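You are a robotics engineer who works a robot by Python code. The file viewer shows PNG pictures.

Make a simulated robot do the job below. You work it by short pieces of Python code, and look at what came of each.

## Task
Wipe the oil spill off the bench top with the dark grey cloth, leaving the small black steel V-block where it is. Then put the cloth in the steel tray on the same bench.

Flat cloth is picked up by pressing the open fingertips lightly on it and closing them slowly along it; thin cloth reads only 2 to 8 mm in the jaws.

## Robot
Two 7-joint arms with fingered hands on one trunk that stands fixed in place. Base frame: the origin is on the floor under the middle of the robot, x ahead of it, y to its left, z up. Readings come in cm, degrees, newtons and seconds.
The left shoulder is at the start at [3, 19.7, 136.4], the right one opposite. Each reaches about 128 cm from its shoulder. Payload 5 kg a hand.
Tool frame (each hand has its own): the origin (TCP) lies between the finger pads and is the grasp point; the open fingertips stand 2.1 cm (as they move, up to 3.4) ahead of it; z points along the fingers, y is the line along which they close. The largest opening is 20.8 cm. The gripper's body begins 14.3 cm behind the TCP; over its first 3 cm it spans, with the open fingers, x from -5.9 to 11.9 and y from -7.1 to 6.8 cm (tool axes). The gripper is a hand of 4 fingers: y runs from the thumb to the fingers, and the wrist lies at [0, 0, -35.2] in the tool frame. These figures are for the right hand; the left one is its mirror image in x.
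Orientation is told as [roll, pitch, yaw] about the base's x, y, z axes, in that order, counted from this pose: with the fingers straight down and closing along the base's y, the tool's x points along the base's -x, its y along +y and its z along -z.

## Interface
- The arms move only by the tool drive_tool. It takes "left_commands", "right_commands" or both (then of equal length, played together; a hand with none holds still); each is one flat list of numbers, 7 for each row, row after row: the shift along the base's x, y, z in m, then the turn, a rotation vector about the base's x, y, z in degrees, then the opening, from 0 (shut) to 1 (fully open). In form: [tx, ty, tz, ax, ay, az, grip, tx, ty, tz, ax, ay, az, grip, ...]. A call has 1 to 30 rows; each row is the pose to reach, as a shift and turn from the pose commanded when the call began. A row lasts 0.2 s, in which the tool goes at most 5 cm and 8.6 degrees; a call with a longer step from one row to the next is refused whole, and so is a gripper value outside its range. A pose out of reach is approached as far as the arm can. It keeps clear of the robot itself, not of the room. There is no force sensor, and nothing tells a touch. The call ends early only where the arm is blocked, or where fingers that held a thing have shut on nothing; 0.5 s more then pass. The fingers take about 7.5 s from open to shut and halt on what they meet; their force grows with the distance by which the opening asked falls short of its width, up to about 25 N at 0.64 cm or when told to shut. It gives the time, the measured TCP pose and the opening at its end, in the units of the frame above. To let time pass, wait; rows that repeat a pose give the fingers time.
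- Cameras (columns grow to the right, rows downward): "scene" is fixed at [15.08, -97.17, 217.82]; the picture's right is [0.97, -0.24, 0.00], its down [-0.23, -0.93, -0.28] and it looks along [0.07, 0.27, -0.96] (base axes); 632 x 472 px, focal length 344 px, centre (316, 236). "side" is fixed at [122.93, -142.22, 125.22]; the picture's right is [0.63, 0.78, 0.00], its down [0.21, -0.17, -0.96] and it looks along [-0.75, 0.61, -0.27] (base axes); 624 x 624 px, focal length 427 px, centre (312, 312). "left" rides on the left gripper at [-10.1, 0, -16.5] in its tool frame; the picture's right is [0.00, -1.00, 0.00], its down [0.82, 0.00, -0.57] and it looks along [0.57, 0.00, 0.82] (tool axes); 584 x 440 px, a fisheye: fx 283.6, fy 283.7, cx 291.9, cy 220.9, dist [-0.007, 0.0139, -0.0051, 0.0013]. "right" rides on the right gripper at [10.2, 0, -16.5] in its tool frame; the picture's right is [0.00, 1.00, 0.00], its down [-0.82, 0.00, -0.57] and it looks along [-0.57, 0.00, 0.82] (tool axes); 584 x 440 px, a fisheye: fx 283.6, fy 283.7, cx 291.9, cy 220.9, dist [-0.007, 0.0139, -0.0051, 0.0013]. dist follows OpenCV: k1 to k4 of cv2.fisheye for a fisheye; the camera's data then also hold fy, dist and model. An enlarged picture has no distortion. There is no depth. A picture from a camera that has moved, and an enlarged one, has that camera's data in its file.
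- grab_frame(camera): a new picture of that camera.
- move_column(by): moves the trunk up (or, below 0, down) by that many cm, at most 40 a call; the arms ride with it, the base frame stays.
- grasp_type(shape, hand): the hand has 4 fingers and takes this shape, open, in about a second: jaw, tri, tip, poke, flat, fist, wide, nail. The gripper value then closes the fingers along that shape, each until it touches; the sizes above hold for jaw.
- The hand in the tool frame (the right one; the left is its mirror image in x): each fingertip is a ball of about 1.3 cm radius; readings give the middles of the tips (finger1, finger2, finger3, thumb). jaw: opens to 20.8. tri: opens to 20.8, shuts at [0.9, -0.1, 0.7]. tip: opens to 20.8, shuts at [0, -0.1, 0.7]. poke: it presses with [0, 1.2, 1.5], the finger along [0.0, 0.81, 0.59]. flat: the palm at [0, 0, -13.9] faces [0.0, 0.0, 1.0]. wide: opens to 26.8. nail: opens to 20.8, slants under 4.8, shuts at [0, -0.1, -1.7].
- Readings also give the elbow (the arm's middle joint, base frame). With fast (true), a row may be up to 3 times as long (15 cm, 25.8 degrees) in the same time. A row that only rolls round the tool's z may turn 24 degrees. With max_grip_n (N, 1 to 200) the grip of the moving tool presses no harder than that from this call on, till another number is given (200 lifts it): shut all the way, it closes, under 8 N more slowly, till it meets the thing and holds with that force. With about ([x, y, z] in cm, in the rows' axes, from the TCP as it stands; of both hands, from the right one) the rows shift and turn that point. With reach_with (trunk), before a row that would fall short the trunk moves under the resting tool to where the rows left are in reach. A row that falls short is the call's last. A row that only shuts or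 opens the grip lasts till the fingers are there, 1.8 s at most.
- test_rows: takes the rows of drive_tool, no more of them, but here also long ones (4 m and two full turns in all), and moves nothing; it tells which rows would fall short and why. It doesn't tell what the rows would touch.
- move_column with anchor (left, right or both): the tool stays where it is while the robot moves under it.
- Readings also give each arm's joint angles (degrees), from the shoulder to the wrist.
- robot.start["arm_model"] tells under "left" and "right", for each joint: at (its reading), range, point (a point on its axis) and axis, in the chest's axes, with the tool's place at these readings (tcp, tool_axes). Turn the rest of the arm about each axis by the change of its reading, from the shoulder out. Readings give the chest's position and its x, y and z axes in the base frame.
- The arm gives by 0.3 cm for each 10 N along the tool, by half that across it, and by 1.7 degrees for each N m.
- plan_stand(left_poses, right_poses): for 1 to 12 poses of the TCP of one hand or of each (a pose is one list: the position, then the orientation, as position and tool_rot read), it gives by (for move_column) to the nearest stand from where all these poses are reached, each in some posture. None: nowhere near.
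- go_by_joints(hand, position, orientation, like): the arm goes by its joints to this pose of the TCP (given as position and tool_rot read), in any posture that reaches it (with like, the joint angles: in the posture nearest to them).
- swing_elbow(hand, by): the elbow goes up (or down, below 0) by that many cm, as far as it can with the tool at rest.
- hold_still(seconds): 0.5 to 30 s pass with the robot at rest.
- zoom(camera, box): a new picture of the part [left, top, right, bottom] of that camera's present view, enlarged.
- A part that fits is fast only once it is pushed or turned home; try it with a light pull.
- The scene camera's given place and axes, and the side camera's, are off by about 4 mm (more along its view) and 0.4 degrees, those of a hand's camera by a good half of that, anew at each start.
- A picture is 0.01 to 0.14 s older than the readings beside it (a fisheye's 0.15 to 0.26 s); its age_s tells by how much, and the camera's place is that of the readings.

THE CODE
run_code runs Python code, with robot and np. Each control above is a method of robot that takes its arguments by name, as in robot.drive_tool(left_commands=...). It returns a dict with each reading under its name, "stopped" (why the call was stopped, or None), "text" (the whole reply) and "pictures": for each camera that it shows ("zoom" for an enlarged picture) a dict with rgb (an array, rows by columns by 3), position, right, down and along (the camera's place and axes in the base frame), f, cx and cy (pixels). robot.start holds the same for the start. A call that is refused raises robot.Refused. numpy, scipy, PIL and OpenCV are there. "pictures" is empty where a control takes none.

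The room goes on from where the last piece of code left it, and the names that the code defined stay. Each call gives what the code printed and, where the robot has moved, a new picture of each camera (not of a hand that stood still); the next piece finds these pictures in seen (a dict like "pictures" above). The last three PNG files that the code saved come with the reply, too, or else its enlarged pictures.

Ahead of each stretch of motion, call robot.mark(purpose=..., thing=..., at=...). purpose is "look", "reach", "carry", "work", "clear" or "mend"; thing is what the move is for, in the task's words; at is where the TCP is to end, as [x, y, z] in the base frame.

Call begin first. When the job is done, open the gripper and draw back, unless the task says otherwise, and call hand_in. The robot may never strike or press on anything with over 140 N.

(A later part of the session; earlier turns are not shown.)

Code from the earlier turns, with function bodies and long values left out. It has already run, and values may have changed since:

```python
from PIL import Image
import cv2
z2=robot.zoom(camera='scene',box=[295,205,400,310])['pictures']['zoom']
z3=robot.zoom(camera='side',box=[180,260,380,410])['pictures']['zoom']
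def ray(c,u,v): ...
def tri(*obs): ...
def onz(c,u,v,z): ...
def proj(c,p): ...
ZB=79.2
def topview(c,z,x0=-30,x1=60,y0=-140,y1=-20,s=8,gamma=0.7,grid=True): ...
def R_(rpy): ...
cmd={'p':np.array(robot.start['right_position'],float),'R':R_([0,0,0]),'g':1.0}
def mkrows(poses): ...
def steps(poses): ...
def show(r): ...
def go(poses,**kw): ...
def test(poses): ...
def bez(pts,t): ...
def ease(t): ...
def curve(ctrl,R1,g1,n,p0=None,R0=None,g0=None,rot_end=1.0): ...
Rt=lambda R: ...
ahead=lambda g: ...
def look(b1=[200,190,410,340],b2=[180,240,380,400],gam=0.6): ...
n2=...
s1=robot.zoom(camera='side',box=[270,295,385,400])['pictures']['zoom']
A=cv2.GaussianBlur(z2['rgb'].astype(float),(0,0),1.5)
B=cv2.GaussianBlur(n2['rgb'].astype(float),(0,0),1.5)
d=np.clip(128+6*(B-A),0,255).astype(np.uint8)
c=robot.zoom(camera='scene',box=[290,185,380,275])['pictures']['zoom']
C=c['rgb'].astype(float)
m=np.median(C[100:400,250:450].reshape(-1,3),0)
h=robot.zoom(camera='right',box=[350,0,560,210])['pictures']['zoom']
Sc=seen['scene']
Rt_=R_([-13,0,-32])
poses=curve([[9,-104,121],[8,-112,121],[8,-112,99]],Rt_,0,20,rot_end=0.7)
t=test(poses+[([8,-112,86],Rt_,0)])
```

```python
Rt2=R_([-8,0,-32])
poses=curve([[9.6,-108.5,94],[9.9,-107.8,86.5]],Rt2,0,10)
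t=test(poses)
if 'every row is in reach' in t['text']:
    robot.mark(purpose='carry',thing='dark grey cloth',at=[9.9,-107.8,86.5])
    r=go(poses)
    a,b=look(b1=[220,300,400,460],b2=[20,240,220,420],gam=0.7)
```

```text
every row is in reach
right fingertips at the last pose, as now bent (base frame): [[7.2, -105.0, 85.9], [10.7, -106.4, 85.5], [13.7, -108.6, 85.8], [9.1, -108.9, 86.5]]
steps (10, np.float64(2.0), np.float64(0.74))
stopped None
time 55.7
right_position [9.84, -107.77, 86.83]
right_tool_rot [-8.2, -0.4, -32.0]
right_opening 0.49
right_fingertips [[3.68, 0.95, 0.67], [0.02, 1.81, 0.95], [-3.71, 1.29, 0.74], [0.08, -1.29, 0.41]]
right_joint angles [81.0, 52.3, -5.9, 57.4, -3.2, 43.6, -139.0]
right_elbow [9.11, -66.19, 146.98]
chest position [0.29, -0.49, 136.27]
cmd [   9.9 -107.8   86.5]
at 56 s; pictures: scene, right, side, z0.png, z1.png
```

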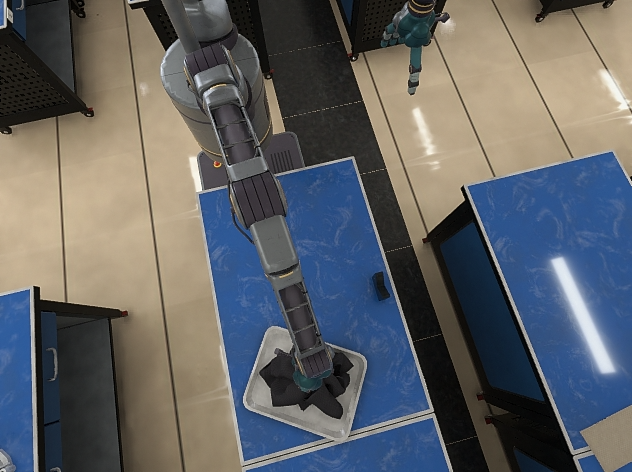

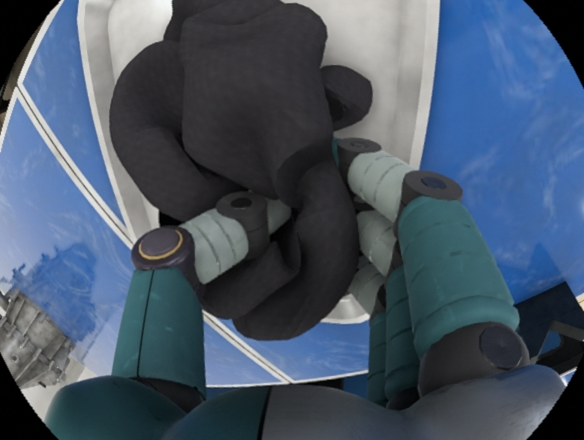

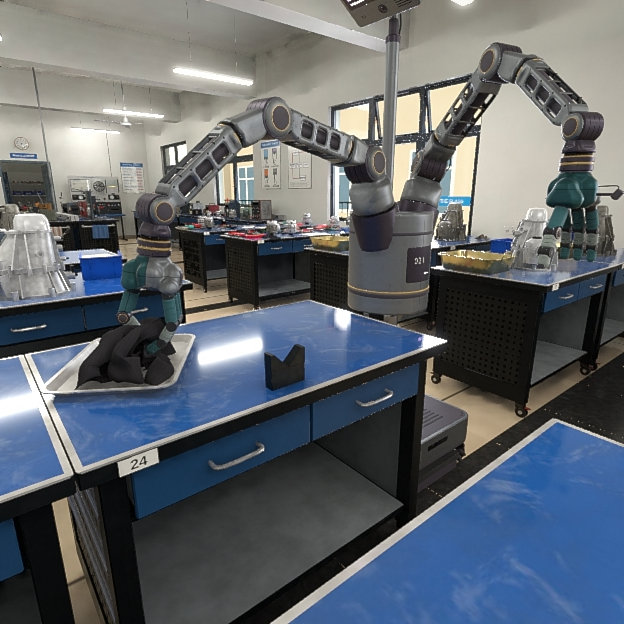

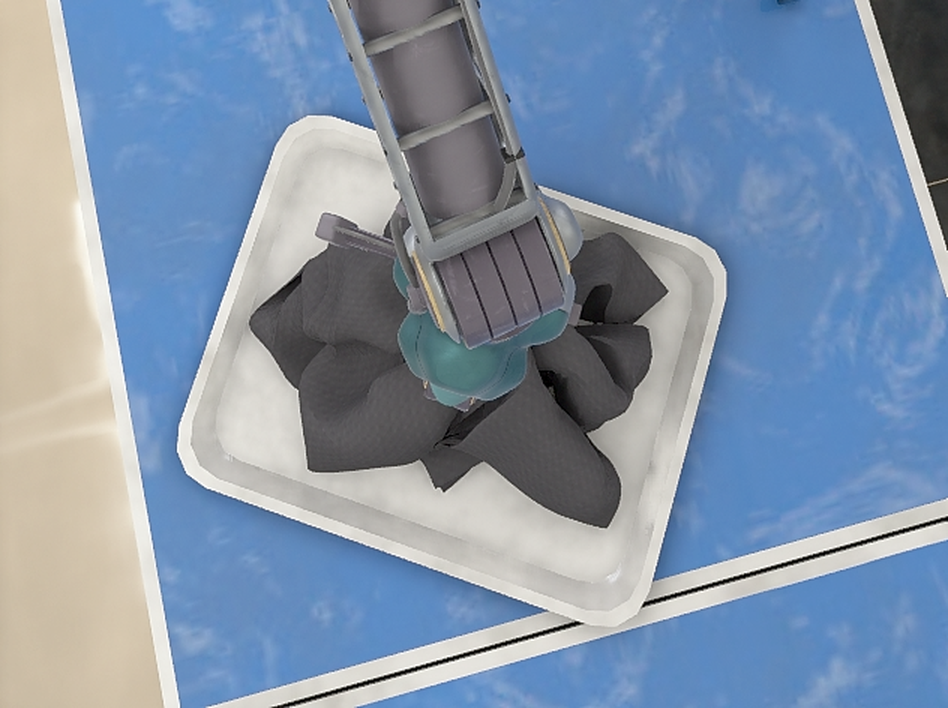

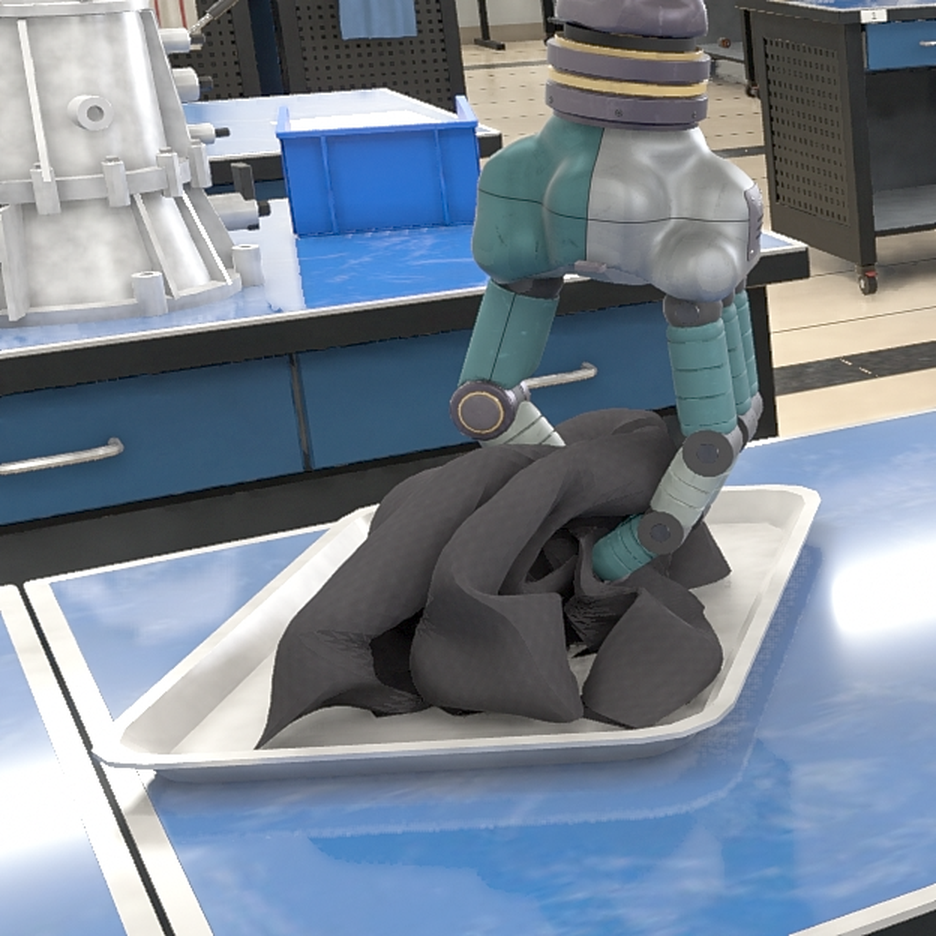

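```python
robot.mark(purpose='clear',thing='dark grey cloth',at=[10,-105,108])
p0=cmd['p'].copy();poses=[]
for i in range(1,27):
    s=i/26
    poses.append((p0+np.array([-0.6,-1.0,0])*min(1,2*s)+np.array([0,0,2.5])*s,Rt2,0.7*s))
r=go(poses)
if r['stopped'] is None or 'nothing' in str(r['stopped']):
    ps=curve([[9.3,-108.6,100],[10,-105,108]],Rt2,1,14)
    ps=[(p,R,min(1,0.7+0.026*(i+1))) for i,(p,R,g) in enumerate(ps)]
    if r['right_opening']>9: r=go(ps)
a,b=look(b1=[220,300,400,460],b2=[20,240,220,420],gam=0.7)
```

```text
steps (26, np.float64(0.13), np.float64(0.0))
stopped None
time 63.4
right_position [9.26, -108.66, 89.16]
right_tool_rot [-7.6, -0.1, -32.0]
right_opening 14.31
right_fingertips [[3.66, 8.52, 0.82], [0.08, 8.5, 0.83], [-3.73, 8.49, 0.89], [-0.06, -8.77, 0.67]]
right_joint angles [81.9, 51.9, -5.3, 54.5, -3.1, 47.4, -139.9]
right_elbow [8.33, -66.11, 146.86]
chest position [0.3, -0.5, 136.27]
cmd [   9.3 -108.8   89. ]
steps (14, np.float64(2.08), np.float64(0.0))
stopped None
time 66.8
right_position [9.92, -104.95, 108.16]
right_tool_rot [-8.1, 0.0, -31.8]
right_opening 20.69
right_fingertips [[3.71, 11.72, 0.82], [-0.02, 11.69, 0.86], [-3.75, 11.63, 0.75], [-0.02, -12.0, 0.58]]
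right_joint angles [78.3, 32.9, -7.6, 67.3, -3.6, 53.6, -139.7]
right_elbow [8.26, -59.93, 161.82]
chest position [0.4, -0.51, 136.1]
cmd [  10. -105.  108.]
at 67 s; pictures: scene, right, side, z0.png, z1.png
```

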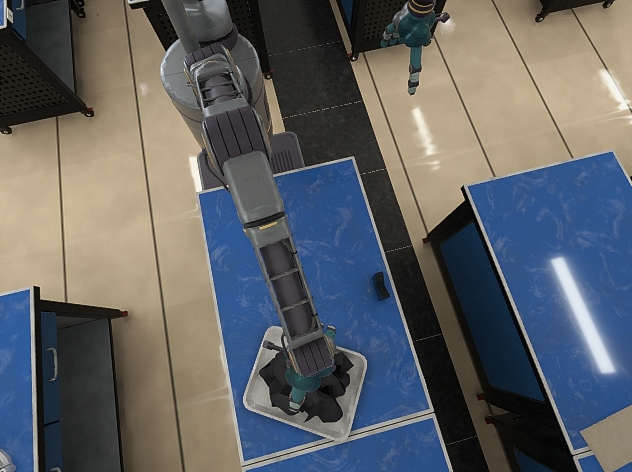

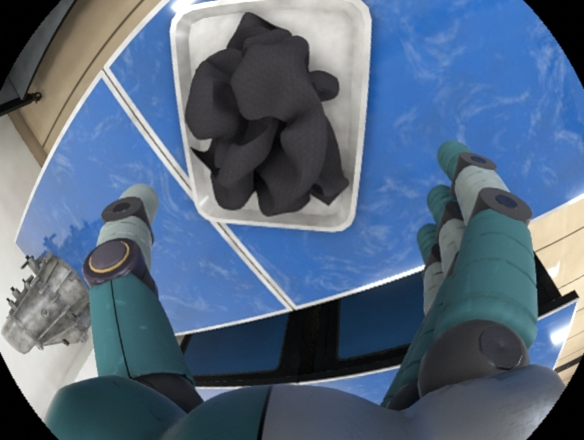

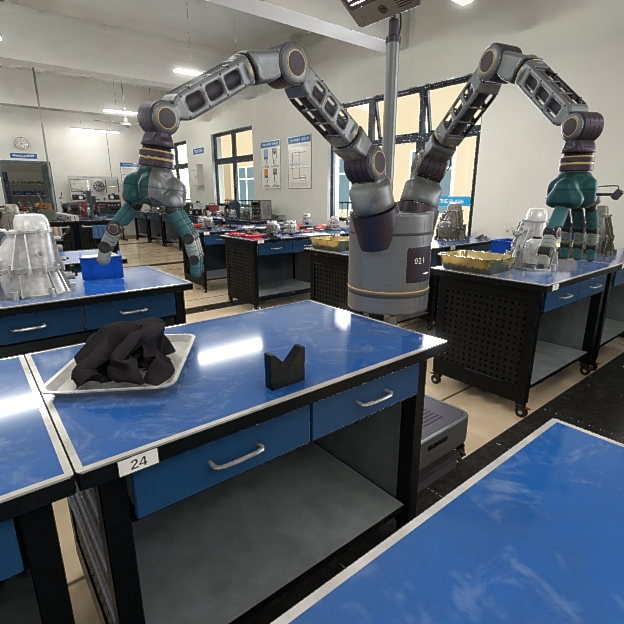

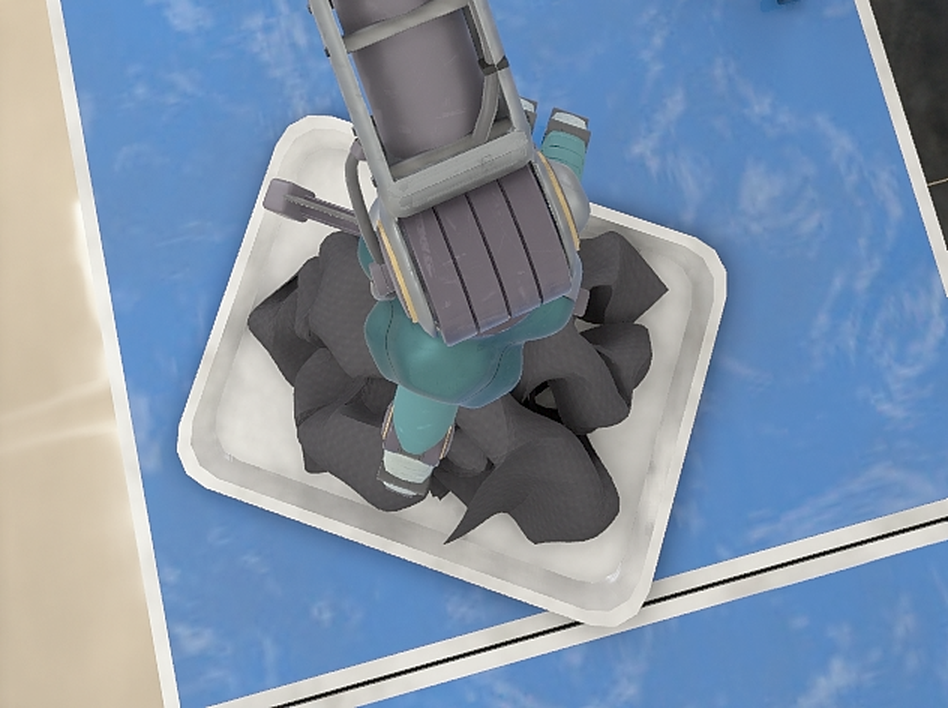

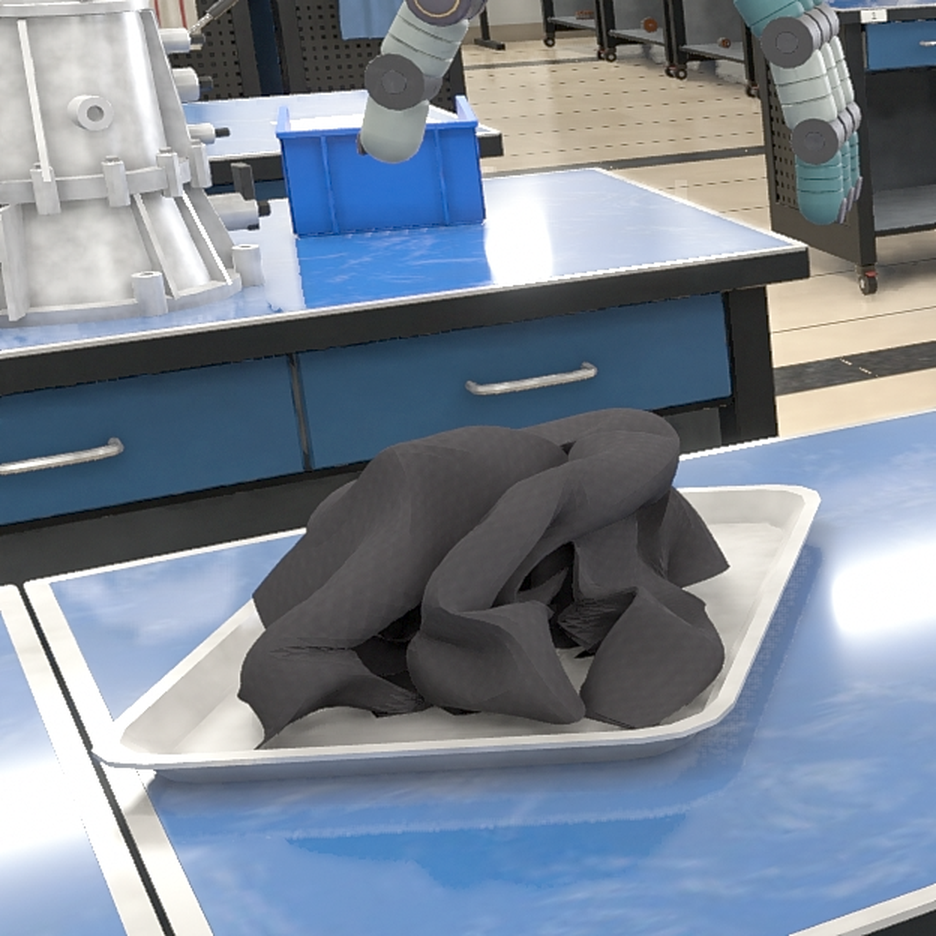

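```python
n2=robot.zoom(camera='scene',box=[295,205,400,310])['pictures']['zoom']
Image.fromarray(np.hstack([z2['rgb'],n2['rgb']])).save('z0.png')
n3=robot.zoom(camera='side',box=[180,260,380,410])['pictures']['zoom']
Image.fromarray(np.hstack([z3['rgb'],n3['rgb']])).save('z1.png')
h=robot.zoom(camera='right',box=[150,0,400,250])['pictures']['zoom']
h3=robot.zoom(camera='right',box=[360,0,570,210])['pictures']['zoom']
Image.fromarray(np.hstack([h['rgb'],h3['rgb']])).save('z2.png')
```

```text
at 67 s; pictures: z0.png, z1.png, z2.png
```

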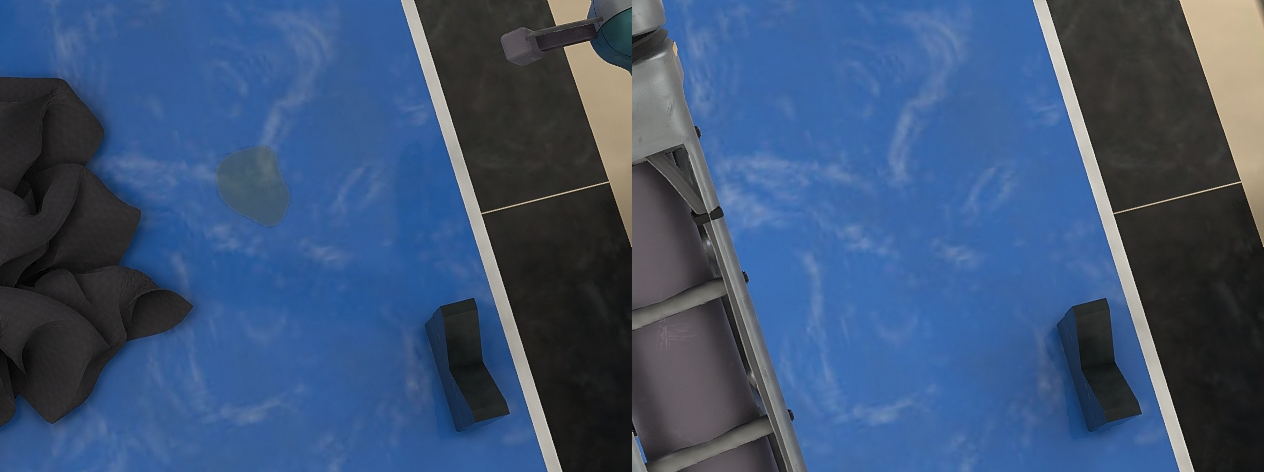

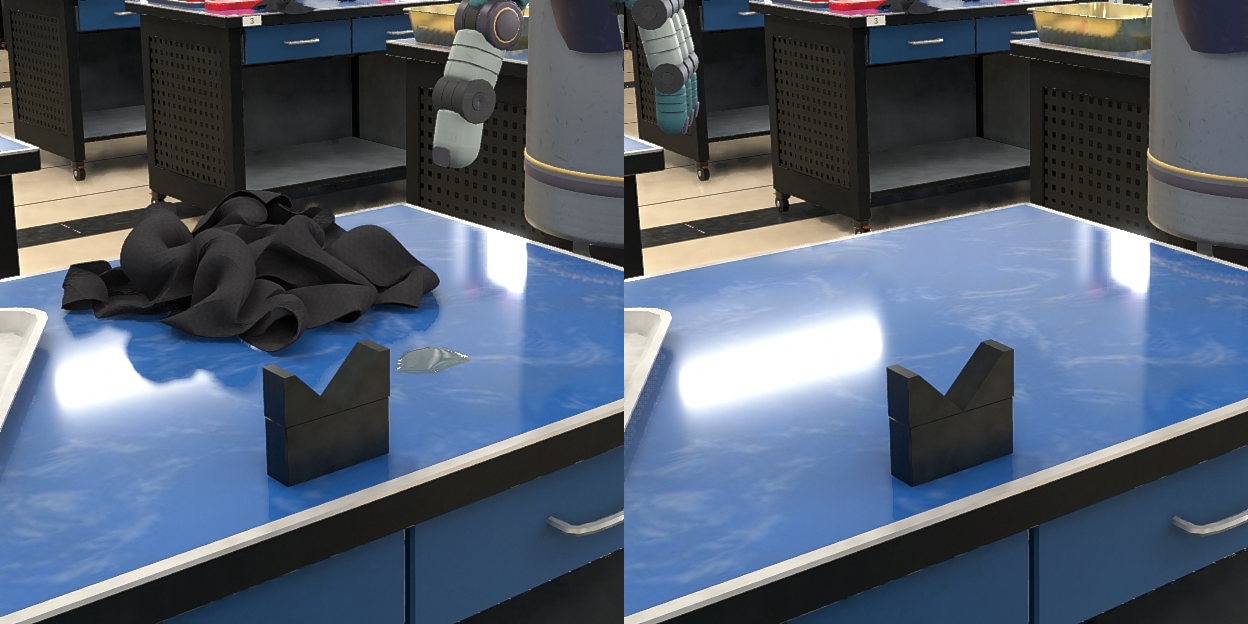

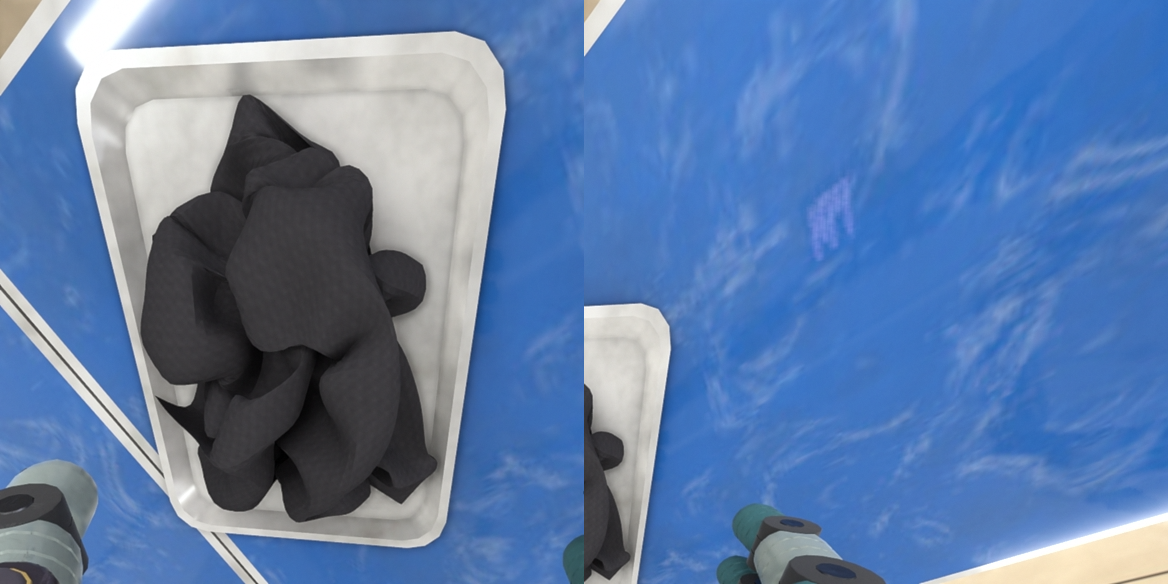

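Request:
hand_in()

```text
Handed in.
```

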